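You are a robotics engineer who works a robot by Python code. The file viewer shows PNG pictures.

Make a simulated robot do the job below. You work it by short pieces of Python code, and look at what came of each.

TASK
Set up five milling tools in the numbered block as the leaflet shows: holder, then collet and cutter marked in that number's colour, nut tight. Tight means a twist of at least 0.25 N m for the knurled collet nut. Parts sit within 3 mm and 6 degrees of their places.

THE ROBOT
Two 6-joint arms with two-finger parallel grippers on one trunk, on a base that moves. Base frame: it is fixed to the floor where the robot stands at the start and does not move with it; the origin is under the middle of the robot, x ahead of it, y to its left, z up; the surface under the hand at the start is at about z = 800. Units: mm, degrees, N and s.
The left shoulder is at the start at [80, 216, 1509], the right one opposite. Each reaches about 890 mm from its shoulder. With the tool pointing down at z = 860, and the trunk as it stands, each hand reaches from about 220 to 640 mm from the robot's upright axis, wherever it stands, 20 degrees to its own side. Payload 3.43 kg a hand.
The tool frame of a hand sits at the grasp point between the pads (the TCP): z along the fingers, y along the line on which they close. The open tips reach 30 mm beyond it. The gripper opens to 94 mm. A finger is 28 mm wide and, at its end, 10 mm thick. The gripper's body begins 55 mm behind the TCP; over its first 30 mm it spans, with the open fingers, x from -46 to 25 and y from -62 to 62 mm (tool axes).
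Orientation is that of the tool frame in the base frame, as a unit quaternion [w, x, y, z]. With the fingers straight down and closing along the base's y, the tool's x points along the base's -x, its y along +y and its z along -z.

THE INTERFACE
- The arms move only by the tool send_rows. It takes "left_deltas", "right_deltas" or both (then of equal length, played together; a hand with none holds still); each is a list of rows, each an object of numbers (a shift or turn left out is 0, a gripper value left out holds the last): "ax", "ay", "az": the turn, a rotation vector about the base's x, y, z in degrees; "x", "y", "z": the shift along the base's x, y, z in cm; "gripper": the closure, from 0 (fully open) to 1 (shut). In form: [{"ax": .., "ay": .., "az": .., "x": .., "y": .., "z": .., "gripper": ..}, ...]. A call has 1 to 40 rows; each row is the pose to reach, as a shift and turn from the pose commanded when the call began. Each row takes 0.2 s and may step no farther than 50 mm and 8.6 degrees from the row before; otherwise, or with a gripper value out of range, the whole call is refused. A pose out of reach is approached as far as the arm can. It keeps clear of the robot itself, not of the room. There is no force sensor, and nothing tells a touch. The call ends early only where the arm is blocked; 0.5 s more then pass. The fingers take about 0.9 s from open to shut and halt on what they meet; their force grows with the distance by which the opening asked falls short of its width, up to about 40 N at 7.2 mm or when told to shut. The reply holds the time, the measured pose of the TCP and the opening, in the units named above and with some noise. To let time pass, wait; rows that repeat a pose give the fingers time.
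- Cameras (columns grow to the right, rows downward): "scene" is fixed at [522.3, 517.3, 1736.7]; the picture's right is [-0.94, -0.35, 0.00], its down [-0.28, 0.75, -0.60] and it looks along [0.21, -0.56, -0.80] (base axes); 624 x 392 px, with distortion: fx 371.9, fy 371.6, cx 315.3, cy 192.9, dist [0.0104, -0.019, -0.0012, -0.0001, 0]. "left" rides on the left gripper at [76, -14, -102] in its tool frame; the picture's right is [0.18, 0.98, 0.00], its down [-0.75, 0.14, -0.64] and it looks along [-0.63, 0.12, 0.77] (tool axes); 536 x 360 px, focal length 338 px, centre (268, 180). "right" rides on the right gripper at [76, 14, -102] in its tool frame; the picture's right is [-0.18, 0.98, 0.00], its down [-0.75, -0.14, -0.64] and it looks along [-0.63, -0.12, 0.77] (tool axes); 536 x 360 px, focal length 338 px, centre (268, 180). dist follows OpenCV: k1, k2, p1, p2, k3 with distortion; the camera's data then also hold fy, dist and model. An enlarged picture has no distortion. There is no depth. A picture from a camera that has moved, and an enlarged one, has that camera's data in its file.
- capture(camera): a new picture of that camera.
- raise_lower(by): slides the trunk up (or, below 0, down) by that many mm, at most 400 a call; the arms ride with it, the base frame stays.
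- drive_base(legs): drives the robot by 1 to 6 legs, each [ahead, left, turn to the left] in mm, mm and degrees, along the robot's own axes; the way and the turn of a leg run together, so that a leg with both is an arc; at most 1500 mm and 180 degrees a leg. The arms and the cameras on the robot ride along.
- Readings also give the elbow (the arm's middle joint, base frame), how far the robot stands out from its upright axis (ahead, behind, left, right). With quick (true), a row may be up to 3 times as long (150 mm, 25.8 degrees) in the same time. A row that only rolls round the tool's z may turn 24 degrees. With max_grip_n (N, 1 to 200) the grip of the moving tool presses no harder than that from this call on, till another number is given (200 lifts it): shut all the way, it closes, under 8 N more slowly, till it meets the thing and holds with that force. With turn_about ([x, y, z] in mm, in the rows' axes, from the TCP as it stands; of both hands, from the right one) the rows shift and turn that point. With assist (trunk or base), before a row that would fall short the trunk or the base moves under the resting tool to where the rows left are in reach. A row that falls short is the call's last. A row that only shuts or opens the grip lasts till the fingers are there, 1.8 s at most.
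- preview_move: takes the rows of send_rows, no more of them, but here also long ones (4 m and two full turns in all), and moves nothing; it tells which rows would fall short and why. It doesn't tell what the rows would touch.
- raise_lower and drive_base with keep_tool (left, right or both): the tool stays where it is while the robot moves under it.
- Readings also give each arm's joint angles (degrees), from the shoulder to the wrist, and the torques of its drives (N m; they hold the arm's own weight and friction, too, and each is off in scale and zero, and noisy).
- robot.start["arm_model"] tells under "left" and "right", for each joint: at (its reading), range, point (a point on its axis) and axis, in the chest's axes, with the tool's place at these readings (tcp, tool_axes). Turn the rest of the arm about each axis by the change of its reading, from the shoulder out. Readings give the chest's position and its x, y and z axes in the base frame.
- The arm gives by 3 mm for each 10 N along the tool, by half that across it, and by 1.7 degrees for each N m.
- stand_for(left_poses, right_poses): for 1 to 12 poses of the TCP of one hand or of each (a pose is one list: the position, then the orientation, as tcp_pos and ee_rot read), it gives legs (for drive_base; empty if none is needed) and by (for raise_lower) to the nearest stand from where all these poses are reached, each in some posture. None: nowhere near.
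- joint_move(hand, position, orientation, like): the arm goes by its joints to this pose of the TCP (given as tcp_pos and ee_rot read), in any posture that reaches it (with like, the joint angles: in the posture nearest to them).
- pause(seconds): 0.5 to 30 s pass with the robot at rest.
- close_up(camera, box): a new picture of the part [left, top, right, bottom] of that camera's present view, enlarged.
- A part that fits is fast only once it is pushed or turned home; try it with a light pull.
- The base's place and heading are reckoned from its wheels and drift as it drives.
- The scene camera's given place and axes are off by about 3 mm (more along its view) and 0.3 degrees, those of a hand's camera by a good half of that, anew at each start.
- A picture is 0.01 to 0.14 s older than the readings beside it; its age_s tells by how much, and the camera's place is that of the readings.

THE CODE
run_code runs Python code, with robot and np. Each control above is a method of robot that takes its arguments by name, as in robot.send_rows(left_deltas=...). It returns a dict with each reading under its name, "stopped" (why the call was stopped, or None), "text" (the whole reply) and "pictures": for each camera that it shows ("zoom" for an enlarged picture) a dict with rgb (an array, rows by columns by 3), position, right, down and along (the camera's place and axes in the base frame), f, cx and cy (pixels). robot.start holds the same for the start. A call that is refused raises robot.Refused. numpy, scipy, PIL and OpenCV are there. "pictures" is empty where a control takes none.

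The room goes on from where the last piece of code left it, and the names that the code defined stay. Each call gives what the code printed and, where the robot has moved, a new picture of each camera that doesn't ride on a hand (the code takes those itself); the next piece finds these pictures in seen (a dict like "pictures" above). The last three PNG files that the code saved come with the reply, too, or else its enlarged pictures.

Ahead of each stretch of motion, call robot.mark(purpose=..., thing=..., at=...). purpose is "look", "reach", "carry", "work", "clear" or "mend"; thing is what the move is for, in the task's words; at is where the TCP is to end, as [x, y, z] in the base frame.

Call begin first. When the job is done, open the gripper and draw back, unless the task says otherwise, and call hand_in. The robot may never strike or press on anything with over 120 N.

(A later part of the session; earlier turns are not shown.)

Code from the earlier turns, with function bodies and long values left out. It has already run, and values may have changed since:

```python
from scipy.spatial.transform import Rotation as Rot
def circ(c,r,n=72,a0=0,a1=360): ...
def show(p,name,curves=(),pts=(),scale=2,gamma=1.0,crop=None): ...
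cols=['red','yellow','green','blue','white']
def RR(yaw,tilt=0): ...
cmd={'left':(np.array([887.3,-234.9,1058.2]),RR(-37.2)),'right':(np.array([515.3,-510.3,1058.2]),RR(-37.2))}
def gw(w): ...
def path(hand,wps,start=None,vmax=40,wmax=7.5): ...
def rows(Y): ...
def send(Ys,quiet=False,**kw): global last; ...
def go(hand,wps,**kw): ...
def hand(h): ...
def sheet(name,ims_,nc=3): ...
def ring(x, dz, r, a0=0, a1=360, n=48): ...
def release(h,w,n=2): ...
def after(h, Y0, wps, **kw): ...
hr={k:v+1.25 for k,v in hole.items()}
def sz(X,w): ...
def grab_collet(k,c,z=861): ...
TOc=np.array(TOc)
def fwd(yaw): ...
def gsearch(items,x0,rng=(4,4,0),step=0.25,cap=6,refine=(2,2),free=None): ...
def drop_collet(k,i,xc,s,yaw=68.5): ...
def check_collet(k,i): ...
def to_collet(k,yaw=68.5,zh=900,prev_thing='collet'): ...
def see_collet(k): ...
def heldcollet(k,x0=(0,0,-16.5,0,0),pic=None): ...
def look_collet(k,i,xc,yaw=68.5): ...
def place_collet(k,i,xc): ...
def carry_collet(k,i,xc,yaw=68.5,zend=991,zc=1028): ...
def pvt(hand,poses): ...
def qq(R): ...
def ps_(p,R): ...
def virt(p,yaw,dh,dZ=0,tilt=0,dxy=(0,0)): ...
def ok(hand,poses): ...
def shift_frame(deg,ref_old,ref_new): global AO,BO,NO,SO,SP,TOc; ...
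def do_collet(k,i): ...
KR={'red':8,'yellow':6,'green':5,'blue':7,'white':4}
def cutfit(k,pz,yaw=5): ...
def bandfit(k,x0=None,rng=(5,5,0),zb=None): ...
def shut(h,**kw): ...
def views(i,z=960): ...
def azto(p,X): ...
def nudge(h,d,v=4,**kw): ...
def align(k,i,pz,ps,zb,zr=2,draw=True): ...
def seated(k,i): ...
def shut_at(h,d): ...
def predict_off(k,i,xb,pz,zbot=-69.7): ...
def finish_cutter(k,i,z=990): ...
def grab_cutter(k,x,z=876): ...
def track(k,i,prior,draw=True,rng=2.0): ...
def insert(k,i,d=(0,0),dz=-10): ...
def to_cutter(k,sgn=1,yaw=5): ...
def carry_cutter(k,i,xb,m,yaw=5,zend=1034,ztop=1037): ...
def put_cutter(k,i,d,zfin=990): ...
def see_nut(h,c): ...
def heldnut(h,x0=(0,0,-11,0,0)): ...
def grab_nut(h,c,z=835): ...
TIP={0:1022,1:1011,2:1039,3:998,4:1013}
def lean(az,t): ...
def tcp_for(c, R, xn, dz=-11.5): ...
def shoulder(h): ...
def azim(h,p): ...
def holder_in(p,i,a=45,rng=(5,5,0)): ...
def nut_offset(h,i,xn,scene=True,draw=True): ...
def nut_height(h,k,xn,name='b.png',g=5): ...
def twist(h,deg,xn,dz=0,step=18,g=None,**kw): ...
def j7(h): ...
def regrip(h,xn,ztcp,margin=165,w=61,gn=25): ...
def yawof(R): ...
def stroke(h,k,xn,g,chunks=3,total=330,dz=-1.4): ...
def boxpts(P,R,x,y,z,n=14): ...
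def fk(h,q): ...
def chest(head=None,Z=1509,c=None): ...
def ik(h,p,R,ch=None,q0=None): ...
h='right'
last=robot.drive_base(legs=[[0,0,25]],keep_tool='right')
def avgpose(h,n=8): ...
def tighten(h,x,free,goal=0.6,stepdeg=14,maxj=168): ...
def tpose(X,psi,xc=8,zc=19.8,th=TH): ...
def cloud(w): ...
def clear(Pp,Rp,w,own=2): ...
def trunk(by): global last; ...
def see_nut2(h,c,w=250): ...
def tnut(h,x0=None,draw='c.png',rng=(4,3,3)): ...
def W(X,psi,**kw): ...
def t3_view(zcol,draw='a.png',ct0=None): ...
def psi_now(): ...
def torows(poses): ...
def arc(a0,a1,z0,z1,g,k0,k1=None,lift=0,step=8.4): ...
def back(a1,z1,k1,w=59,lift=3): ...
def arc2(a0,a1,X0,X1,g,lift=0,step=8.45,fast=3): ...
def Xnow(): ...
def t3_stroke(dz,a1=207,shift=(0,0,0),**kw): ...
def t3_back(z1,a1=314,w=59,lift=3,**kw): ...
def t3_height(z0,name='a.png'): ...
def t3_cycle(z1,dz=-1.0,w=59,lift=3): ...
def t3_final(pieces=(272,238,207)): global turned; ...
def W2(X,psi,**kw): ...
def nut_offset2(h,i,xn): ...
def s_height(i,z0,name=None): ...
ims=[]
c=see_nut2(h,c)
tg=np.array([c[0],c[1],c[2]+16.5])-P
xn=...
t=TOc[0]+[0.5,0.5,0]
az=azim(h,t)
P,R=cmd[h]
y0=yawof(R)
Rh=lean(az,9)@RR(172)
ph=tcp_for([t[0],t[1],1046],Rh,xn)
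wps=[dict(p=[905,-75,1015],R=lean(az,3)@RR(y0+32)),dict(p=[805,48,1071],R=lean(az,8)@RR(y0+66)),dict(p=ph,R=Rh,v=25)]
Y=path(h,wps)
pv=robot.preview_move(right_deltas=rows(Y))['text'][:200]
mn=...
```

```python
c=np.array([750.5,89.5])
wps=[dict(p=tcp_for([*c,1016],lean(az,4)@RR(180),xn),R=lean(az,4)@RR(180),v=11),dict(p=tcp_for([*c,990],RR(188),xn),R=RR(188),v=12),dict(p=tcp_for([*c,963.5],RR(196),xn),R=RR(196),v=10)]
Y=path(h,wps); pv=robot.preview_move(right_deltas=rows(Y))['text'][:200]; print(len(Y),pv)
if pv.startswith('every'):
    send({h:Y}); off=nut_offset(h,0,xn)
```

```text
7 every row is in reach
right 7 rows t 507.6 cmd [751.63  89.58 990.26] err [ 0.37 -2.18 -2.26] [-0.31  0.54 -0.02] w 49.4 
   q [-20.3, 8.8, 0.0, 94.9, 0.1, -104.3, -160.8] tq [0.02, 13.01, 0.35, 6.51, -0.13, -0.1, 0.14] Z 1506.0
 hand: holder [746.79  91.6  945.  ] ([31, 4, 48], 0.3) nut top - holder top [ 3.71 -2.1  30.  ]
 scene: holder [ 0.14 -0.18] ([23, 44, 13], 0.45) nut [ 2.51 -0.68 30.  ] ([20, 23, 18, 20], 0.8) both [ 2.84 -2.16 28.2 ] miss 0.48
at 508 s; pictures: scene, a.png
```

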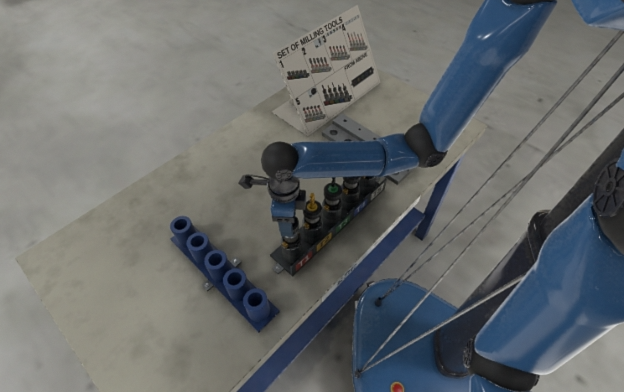

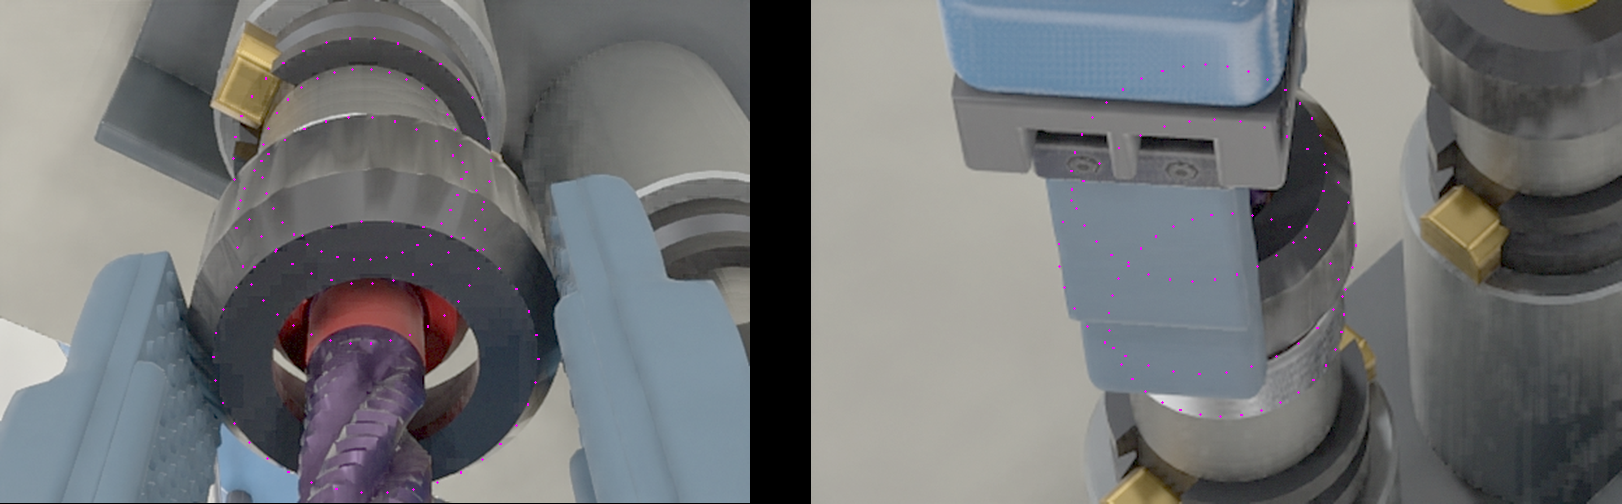

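```python
P=cmd[h][0]
go(h,[dict(p=P+[-2.7,2.1,-2.5],R=RR(199.5),v=3)])
off=nut_offset(h,0,xn)
```

```text
right 2 rows t 508.3 cmd [748.93  91.68 987.76] err [ 0.77 -0.18 -1.56] [-0.42  0.39 -0.05] w 49.4 
   q [-20.9, 8.7, 0.0, 94.6, 0.0, -103.9, -163.7] tq [0.59, 13.04, 0.04, 6.31, -0.15, -0.2, 0.1] Z 1506.0
 hand: holder [747.55  90.55 945.  ] ([42, 47, 2], 0.22) nut top - holder top [ 0.26  0.98 27.5 ]
 scene: holder [ 0.06 -0.21] ([7, 47, 6], 0.34) nut [ 0.04  1.75 27.5 ] ([18, 20, 19, 11], 0.59) both [-0.    0.94 26.93] miss 0.51
at 508 s; pictures: scene, a.png
```

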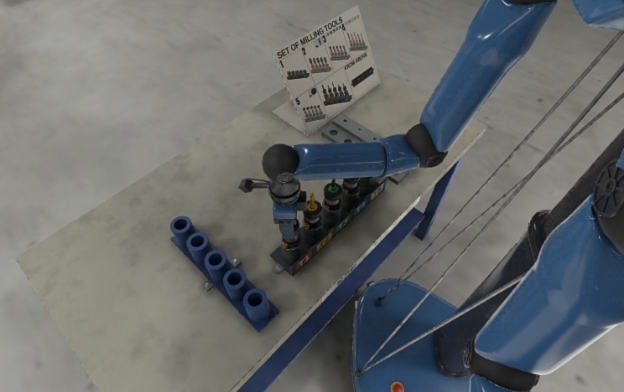

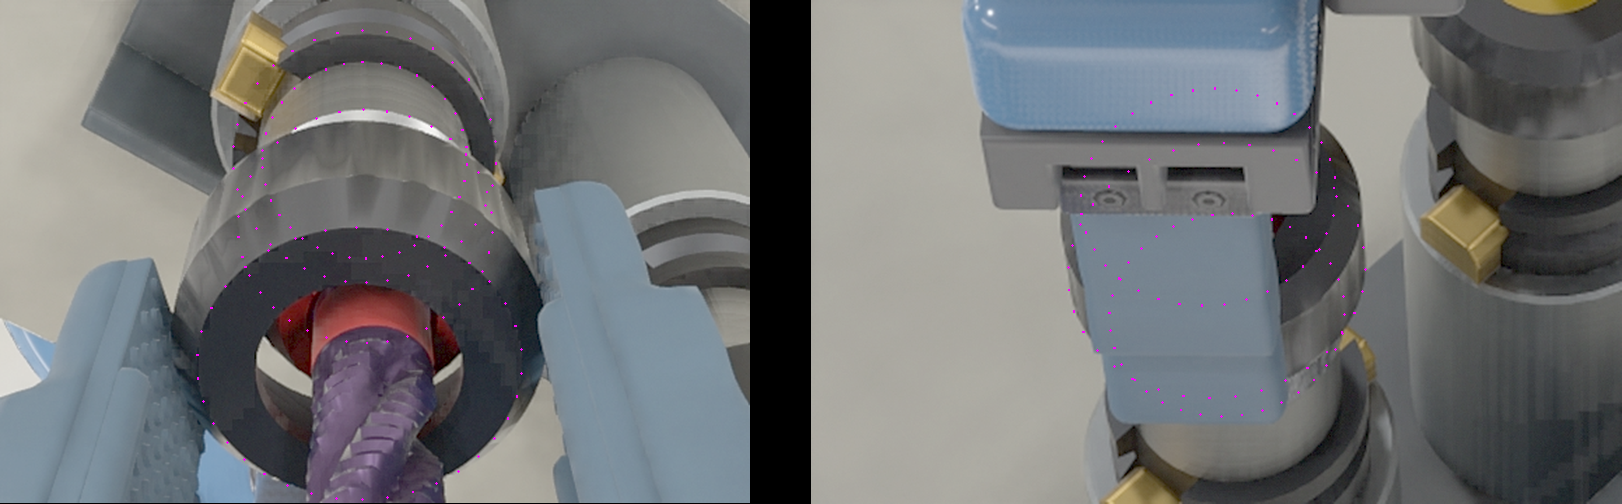

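```python
P=cmd[h][0]
go(h,[dict(p=P+[0,-.8,-3],v=4),dict(p=P+[0,-.8,-12],v=4)])
hg,x=nut_height(h,'red',xn,'a.png',g=7.3)
```

```text
right 3 rows t 509.3 cmd [748.93  90.88 975.76] err [-1.13 -1.28  2.84] [-0.06  0.34 -0.05] w 49.4 
   q [-20.7, 8.5, 0.0, 93.3, 0.0, -102.2, -164.0] tq [0.7, 8.64, 0.36, 2.17, -0.1, -0.01, 0.05] Z 1507.5
 nut [  1.19  -0.25 -15.54] [-0.15  0.65] nut top above collet 5.83 side 0.72 ([48, 46, 45], 0.56)
at 509 s; pictures: scene, a.png
```

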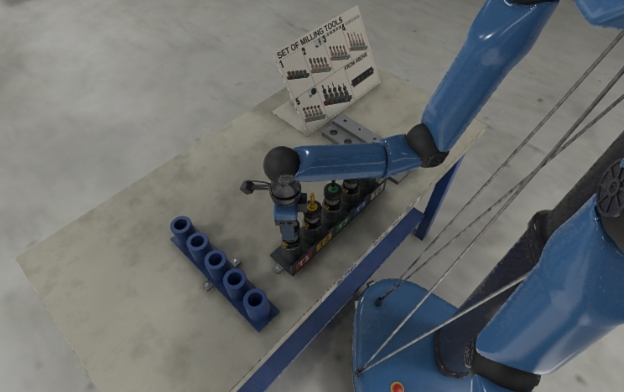

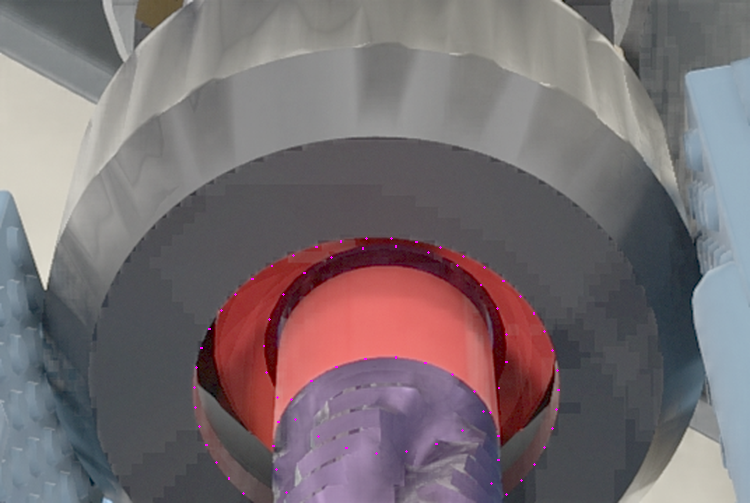

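```python
robot.mark(purpose='work',thing='collet nut on T1',at=[749,90,975])
hg,x=stroke(h,'red',x,4.5,chunks=1,total=330,dz=-0.8)
```

```text
right 15 rows t 512.6 cmd [748.58  91.38 974.96] err [ 0.12 -1.28  2.34] [-0.5   0.27  0.3 ] w 49.4 
   q [-21.0, 8.4, 0.0, 93.3, -0.2, -102.2, 166.0] tq [0.34, 10.45, 0.04, 3.25, 0.11, 0.23, 0.18] Z 1506.0
 nut [  1.09  -0.2  -14.98] [0.22 0.85] nut top above collet 4.07 side 0.41 ([48, 47, 46], 0.52)
at 513 s; pictures: scene, a.png
```

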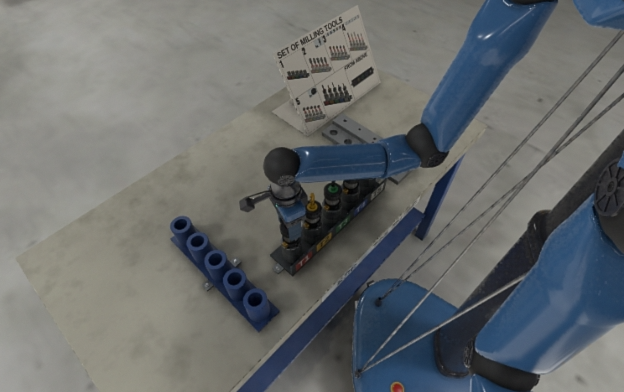

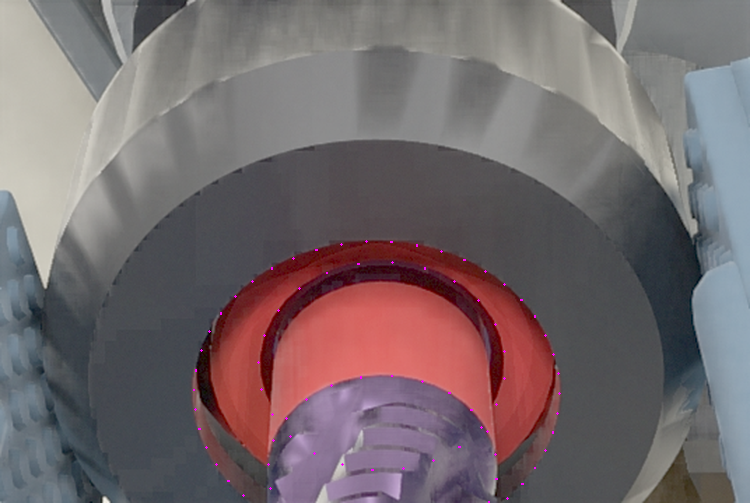

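```python
for k_,zt in enumerate((977.6,976.3,975.0)):
    regrip(h,(x[0],0),zt)
    x,ql,q=heldnut(h,(0,0,-15)); print(' regrip nut in hand',x,ql)
    if abs(x[0])>2.8 or last['stopped'] or x[2]>-12: break
    hg,x=stroke(h,'red',x,hg-1.4,chunks=1,total=330,dz=-1.6)
    if last['stopped'] or last['right_joint torques'][6]>0.35: break
```

```text
right 18 rows t 517.6 cmd [747.87  90.55 977.6 ] err [ 0.53 -1.95 -1.7 ] [-0.4   0.28  0.01] w 49.4 
   q [-20.9, 8.3, 0.0, 93.3, -0.1, -102.1, -164.7] tq [0.63, 12.97, 0.36, 5.22, -0.05, -0.12, 0.07] Z 1505.6
 regrip nut in hand [  0.53  -0.2  -13.81  -0.26   0.97] ([42, 40, 48], 0.21)
right 15 rows t 521.0 cmd [747.71  90.78 976.  ] err [-0.31 -1.78 -2.8 ] [-0.35  0.21  0.17] w 49.6 
   q [-21.1, 8.1, 0.0, 93.3, -0.3, -101.7, 165.2] tq [0.16, 11.97, 0.26, 5.39, -0.09, -0.09, 0.13] Z 1505.6
 nut [  0.47  -0.17 -13.7 ] [-0.03  0.75] nut top above collet 2.68 side 0.38 ([48, 48, 48], 0.51)
right 18 rows t 526.4 cmd [747.41  90.41 976.3 ] err [-0.51 -1.71 -3.3 ] [-0.17  0.32  0.03] w 49.6 
   q [-20.9, 8.0, 0.0, 93.4, 0.0, -101.8, -165.0] tq [0.55, 13.87, 0.27, 6.23, -0.09, -0.03, 0.13] Z 1505.6
 regrip nut in hand [ -0.17  -0.2  -13.62   0.06   1.12] ([43, 43, 48], 0.21)
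right 15 rows t 529.8 cmd [747.46  90.34 974.7 ] err [ 0.14 -1.74 -2.1 ] [-0.46  0.16  0.12] w 49.6 
   q [-21.0, 8.0, 0.0, 93.1, -0.2, -101.5, 165.0] tq [0.33, 14.17, 0.1, 5.97, 0.22, -0.16, 0.06] Z 1505.6
 nut [ -0.05  -0.24 -13.71] [-0.04  0.61] nut top above collet 1.3 side 0.4 ([48, 47, 48], 0.53)
right 18 rows t 535.0 cmd [747.49  90.38 975.  ] err [ 0.41 -0.98 -0.9 ] [-0.4   0.28 -0.08] w 49.6 
   q [-21.0, 8.1, 0.0, 93.2, -0.1, -101.8, -164.8] tq [0.43, 11.3, 0.23, 5.5, 0.35, -0.44, 0.05] Z 1507.2
 regrip nut in hand [  0.58  -0.22 -15.1   -0.23   0.82] ([40, 40, 48], 0.2)
right 15 rows t 538.4 cmd [747.32  90.62 973.4 ] err [ 0.28 -0.62 -0.7 ] [-0.35  0.21 -0.03] w 49.6 
   q [-21.1, 8.1, 0.0, 93.1, -0.3, -101.4, 165.1] tq [0.49, 10.26, 0.44, 4.78, 0.25, -0.46, 0.09] Z 1507.2
 nut [  0.83  -0.27 -15.5 ] [0.07 0.2 ] nut top above collet 0.34 side 0.15 ([44, 48, 16], 0.54)
at 538 s; pictures: scene, a.png
```

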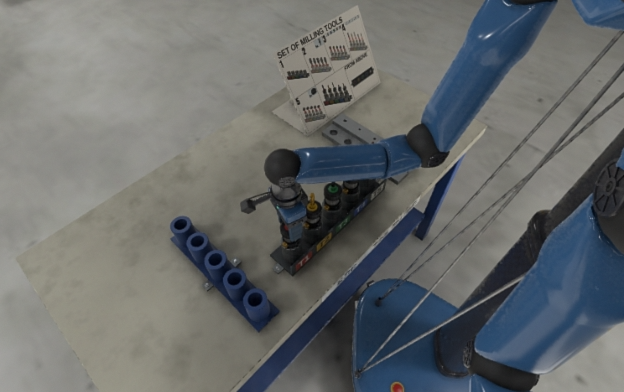

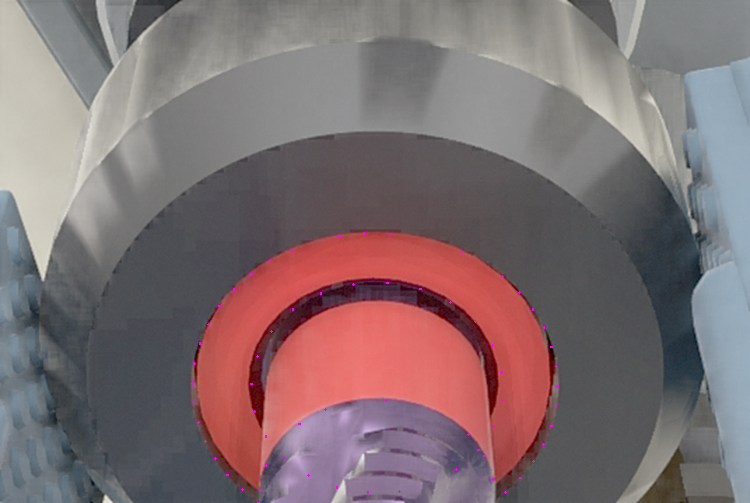

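```python
regrip(h,(x[0],0),974.0,gn=200)
x,ql,q=heldnut(h,(0,0,-15)); print(x)
if x[2]<-13:
    tighten(h,(x[0]*.5,0),154,goal=0.5,stepdeg=20)
    hg,x=nut_height(h,'red',x,'a.png',g=0)
print(last['right_gripper_width'])
```

```text
right 18 rows t 544.1 cmd [746.79  89.98 974.  ] err [-0.69 -0.88 -1.8 ] [-0.42  0.39 -0.07] w 49.0 
   q [-21.0, 8.0, 0.0, 93.0, -0.1, -101.6, -164.9] tq [1.04, 12.57, 0.27, 5.81, 0.26, -0.09, 0.06] Z 1506.7
[ -0.62  -0.23 -15.13  -0.09   0.72]
right 7 rows t 546.0 cmd [747.29  90.31 973.36] err [ 1.41  0.69 -1.46] [ 0.56 -0.13  0.48] w 49.0 
   q [-20.8, 7.7, 0.0, 93.3, 0.3, -100.6, -11.7] tq [1.5, 10.23, 0.41, 4.13, -0.46, -0.69, 0.54] Z 1506.7
  J7 8.2 tq 0.55 lag 0.63
  J7 28.2 tq 0.67 lag 0.88
 nut [  1.54  -0.27 -14.91] [0.02 0.11] nut top above collet 0.7 side -0.04 ([46, 43, 48], 0.47)
49.5
at 548 s; pictures: scene, a.png
```

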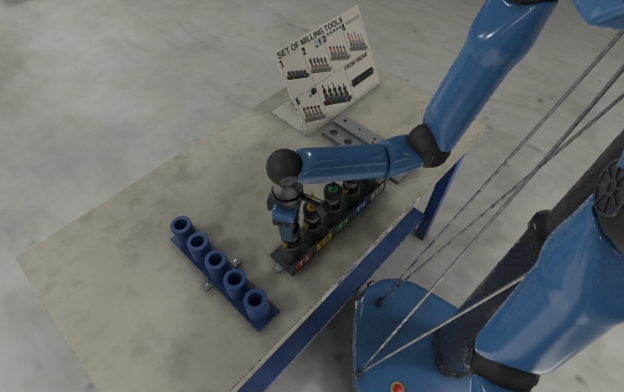

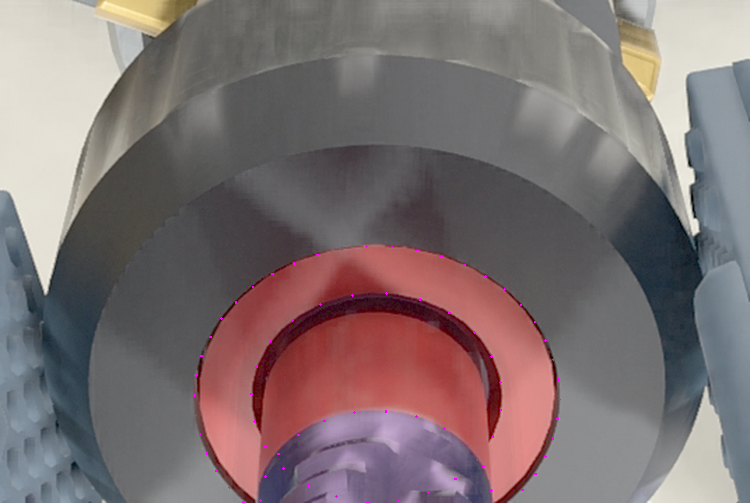

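```python
twist(h,-18,(x[0]*.5,0),dz=0,step=6.1)
```

```text
right 3 rows t 549.4 cmd [747.4   90.37 973.19] err [ 0.5  -0.57 -2.29] [-0.02 -0.23  0.29] w 48.0 
   q [-20.9, 7.7, 0.0, 93.3, -0.1, -100.7, 46.6] tq [1.97, 11.92, 0.41, 4.43, -0.59, -0.42, 0.41] Z 1505.8
at 549 s; pictures: scene
```

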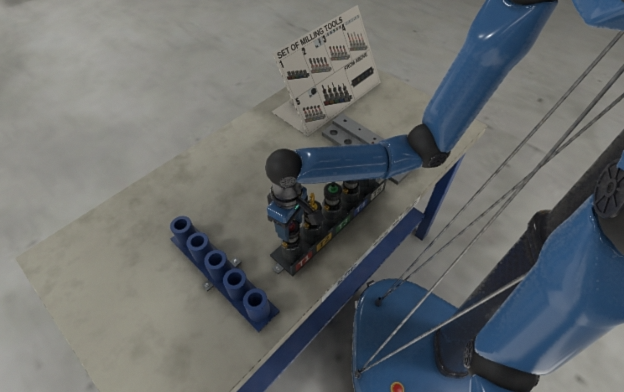

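```python
P,R=cmd[h]; y0=yawof(R); pe=P+np.r_[-170*fwd(y0),62]
Y=after(h,release(h,62),[dict(p=P+[0,0,42],v=20),dict(p=P+np.r_[-55*fwd(y0),60],v=32),dict(p=pe,g=gw(90))])
pv=robot.preview_move(right_deltas=rows(Y))['text'][:200]; print(len(Y),pv); mn=99
for j,y in enumerate(Y):
    Pp=P+y[:3]; cl=clear(Pp-[0,0,2],R,94*(1-y[6]),own=0); print(Pp.round(0),{k:float(v) for k,v in cl.items()})
    if j: mn=min(mn,*cl.values())
if pv.startswith('every') and mn>8:
    robot.mark(purpose='clear',thing='numbered block',at=[float(v) for v in pe])
    send({h:Y})
    show(sz(TOc[2]+[0,0,-25],230),'a.png',gamma=.55,scale=2.2)
    show(sz([900,-560,930],130),'b.png',gamma=.7,scale=2.2)
    show(hand(h),'c.png',gamma=.55,scale=2)
```

```text
8 every row is in reach
[747.  90. 973.] {1: 4.2, 2: 8.5, 3: 87.9, 4: 166.8, 5: 246.3}
[747.  90. 995.] {1: 22.1, 2: 13.5, 3: 89.8, 4: 167.8, 5: 247.0}
[ 747.   90. 1013.] {1: 22.1, 2: 21.7, 3: 94.5, 4: 170.8, 5: 249.1}
[ 730.   94. 1026.] {1: 22.4, 2: 27.7, 3: 96.5, 4: 172.0, 5: 248.8}
[ 697.  100. 1033.] {1: 40.5, 2: 35.1, 3: 98.9, 4: 172.9, 5: 248.4}
[ 661.  107. 1034.] {1: 73.1, 2: 58.4, 3: 104.6, 4: 173.2, 5: 247.1}
[ 621.  115. 1035.] {1: 99.0, 2: 88.0, 3: 118.9, 4: 177.7, 5: 246.4}
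[ 581.  123. 1035.] {1: 99.0, 2: 124.0, 3: 141.7, 4: 189.1, 5: 250.6}
right 8 rows t 552.1 cmd [ 580.63  123.39 1035.19] err [ 0.27 -4.89 -2.49] [-0.38 -0.31  0.29] w 90.1 
   q [-44.2, -4.9, 0.0, 119.0, -0.5, -114.1, 69.7] tq [0.7, 8.29, 0.62, 5.63, 0.04, -0.28, 0.05] Z 1506.6
at 552 s; pictures: scene, a.png, b.png, c.png
```

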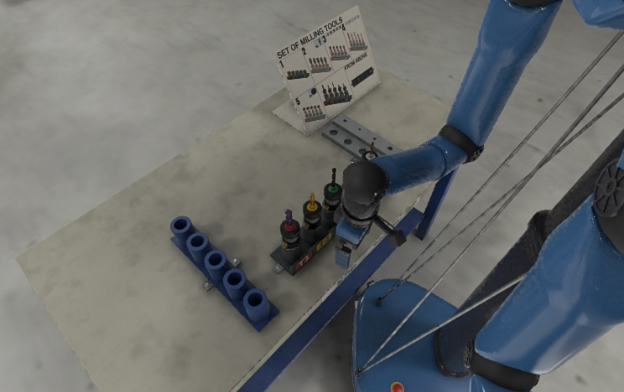

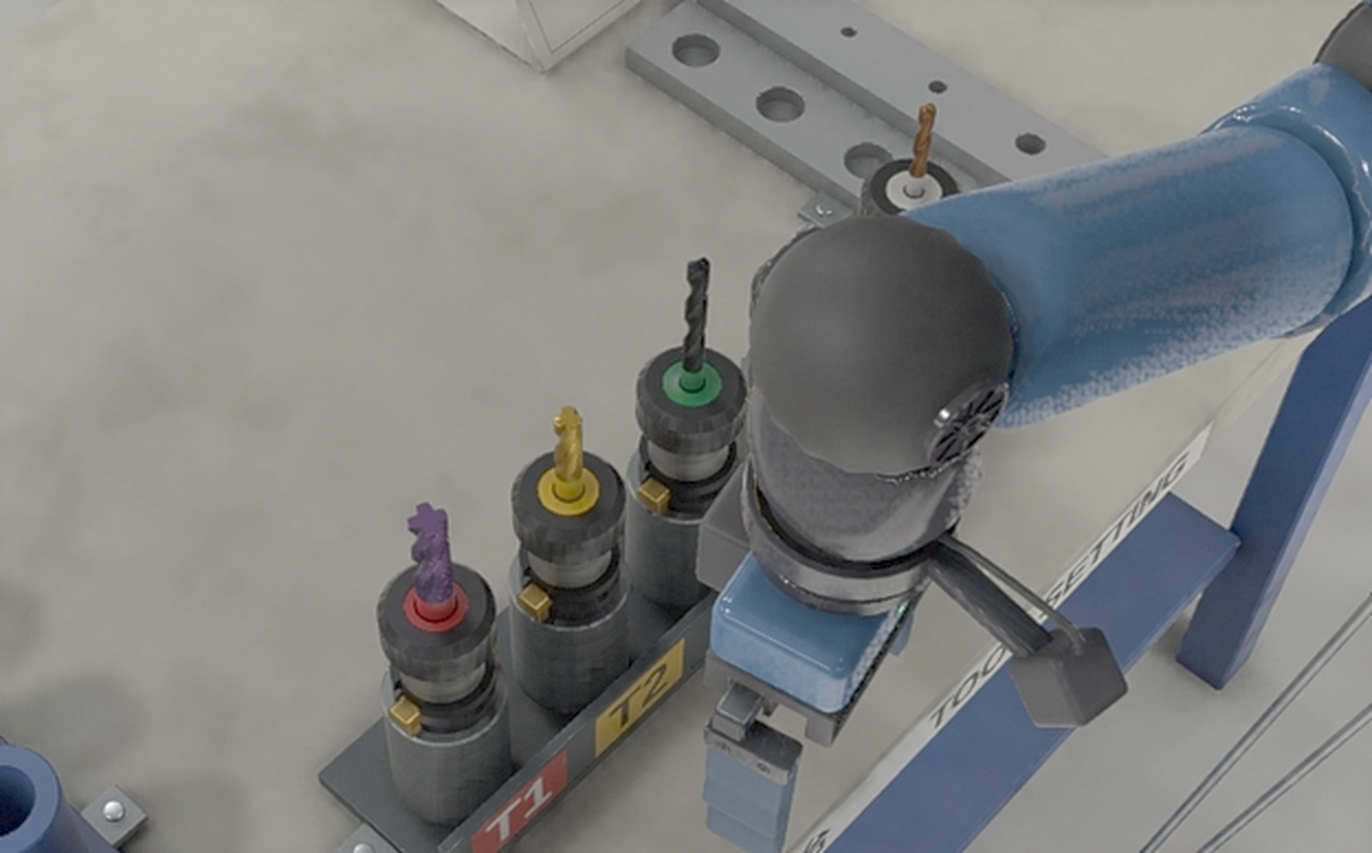

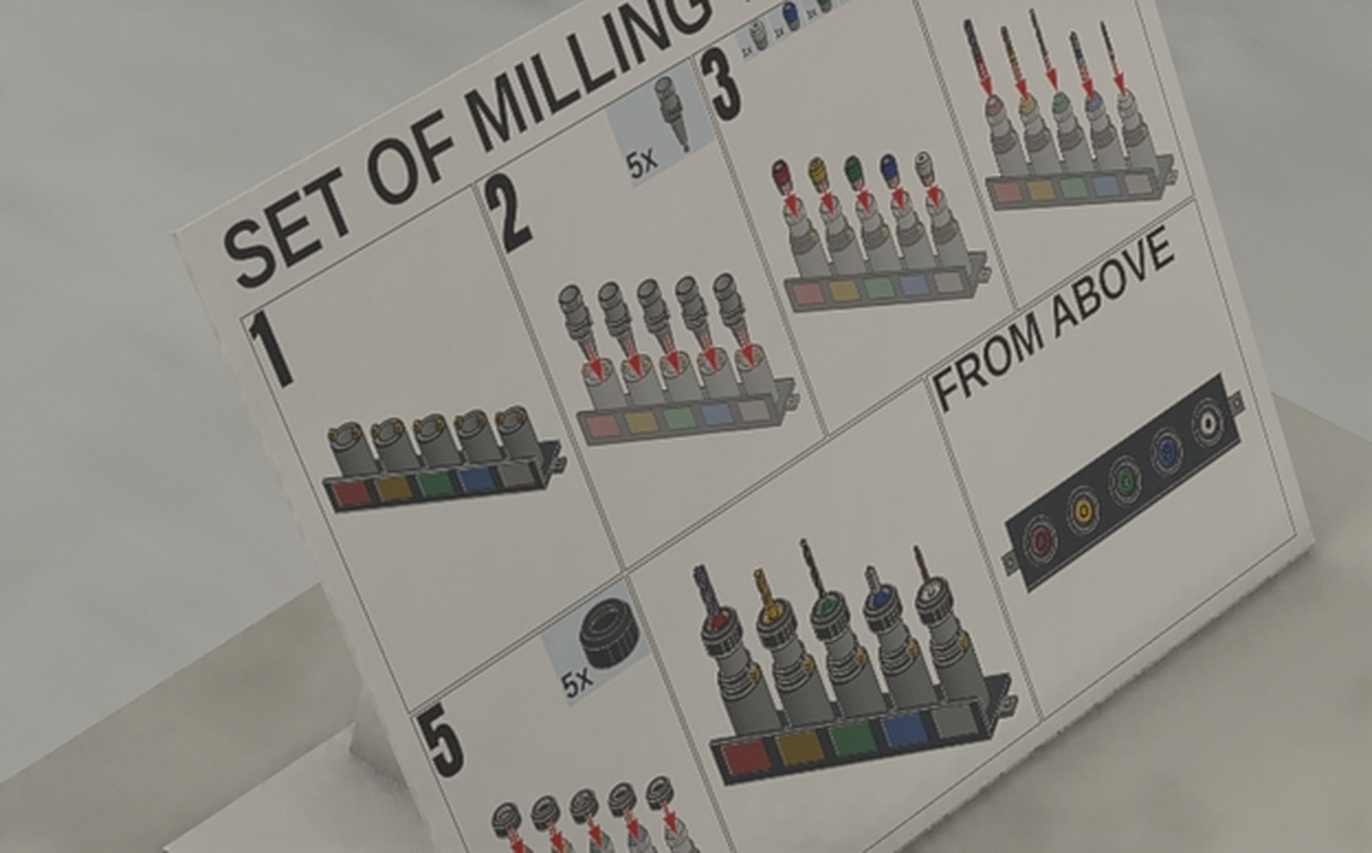

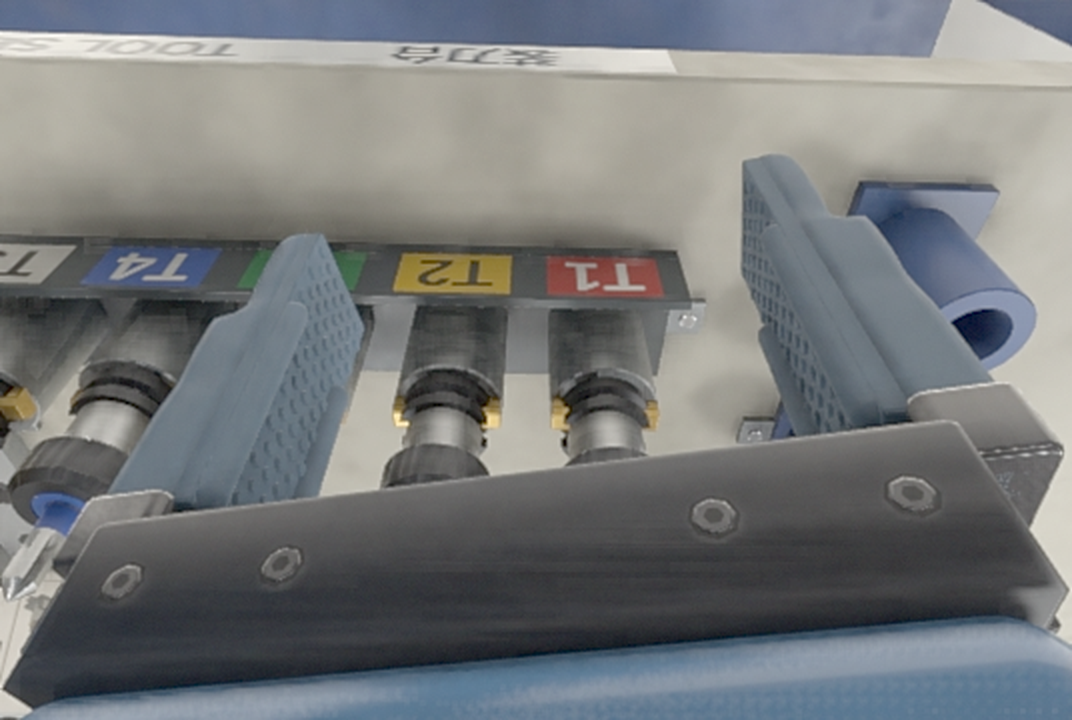

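```python
ims=[]
for i in range(3):
    t=TOc[i]; ps=sz([*t[:2],960],75); a=azto(ps,t)
    xs,ql=gsearch([(ps,-39.3,18.1,a-50,a+50,0),(ps,-39.3,23.2,a-45,a+45,0)],[*t,0,0],rng=(3,3,0),refine=(3,2))
    y,q3=gsearch([(ps,0,21.05,a-70,a+70,0),(ps,0,13.4,a-120,a+120,0),(ps,-23,25,a-50,a+50,0)],[xs[0],xs[1],957,0,0],rng=(0.01,0.01,3),free=[2])
    print('T',i+1,np.round(xs[:2]-t[:2],2),'nut top',round(y[2],2),q3)
    ims.append(show(ps,None,[ring(y,0,21.05,n=30),circ([*t[:2],TIP[i]],KR[cols[i]],20)],scale=1.5,gamma=.5,crop=(180,0,450,388)))
sheet('a.png',ims,3); print(last['text'][:600])
```

```text
T 1 [ 0.5  -0.34] nut top 957.29 ([28, 35, 34], 0.95)
T 2 [ 1.07 -0.37] nut top 957.37 ([27, 25, 44], 0.78)
T 3 [ 0.48 -0.34] nut top 957.78 ([43, 40, 47], 0.7)
clock: 552.1
left_tcp_pos: [288.3, 607.3, 1038.5]
left_ee_rot: [-0.001, -0.439, 0.898, -0.001]
left_gripper_width: 58.3
left_joint angles: [78.5, -0.4, 0.0, 115.4, -0.1, -115.1, -41.3]
left_joint torques: [0.51, 6.14, -0.89, 5.03, 0.09, -0.15, 0.07]
left_elbow: [304.4, 305.4, 1142.1]
right_tcp_pos: [580.9, 118.5, 1032.7]
right_ee_rot: [0.003, 0.095, 0.995, -0.003]
right_gripper_width: 90.1
right_joint angles: [-44.2, -4.9, 0.0, 119.0, -0.5, -114.1, 69.7]
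right_joint torques: [0.7, 8.29, 0.62, 5.63, 0.04, -0.28, 0.05]
right_elbow: [420.2, -141.4, 1143.0]
right joints allow a turn about the tool
at 552 s; pictures: a.png
```

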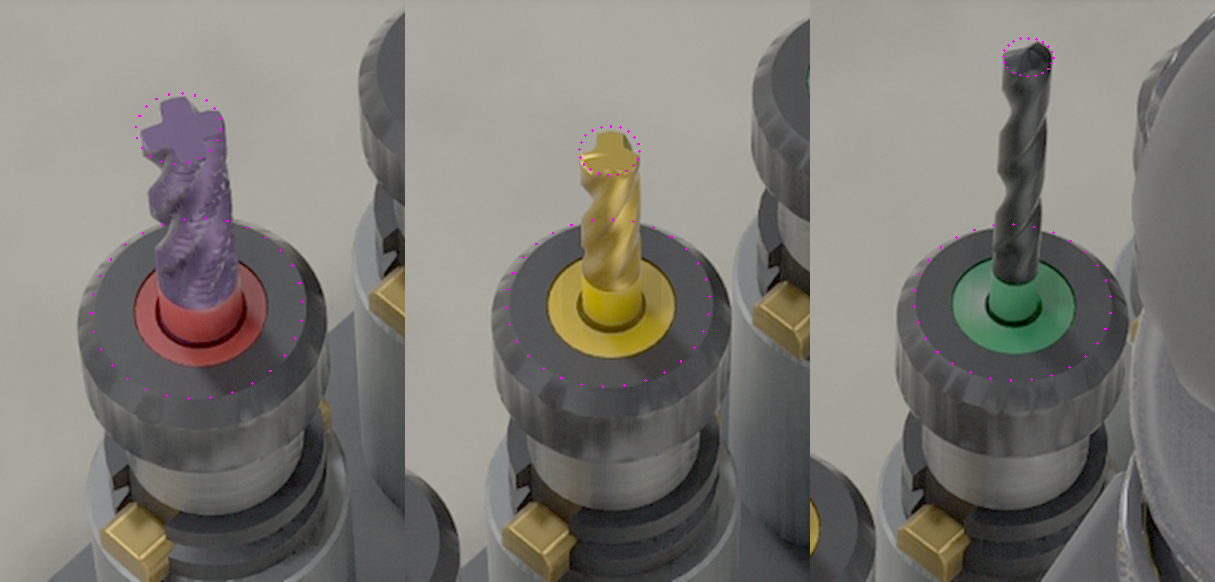

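Request:
hand_in()

```text
Handed in.
```

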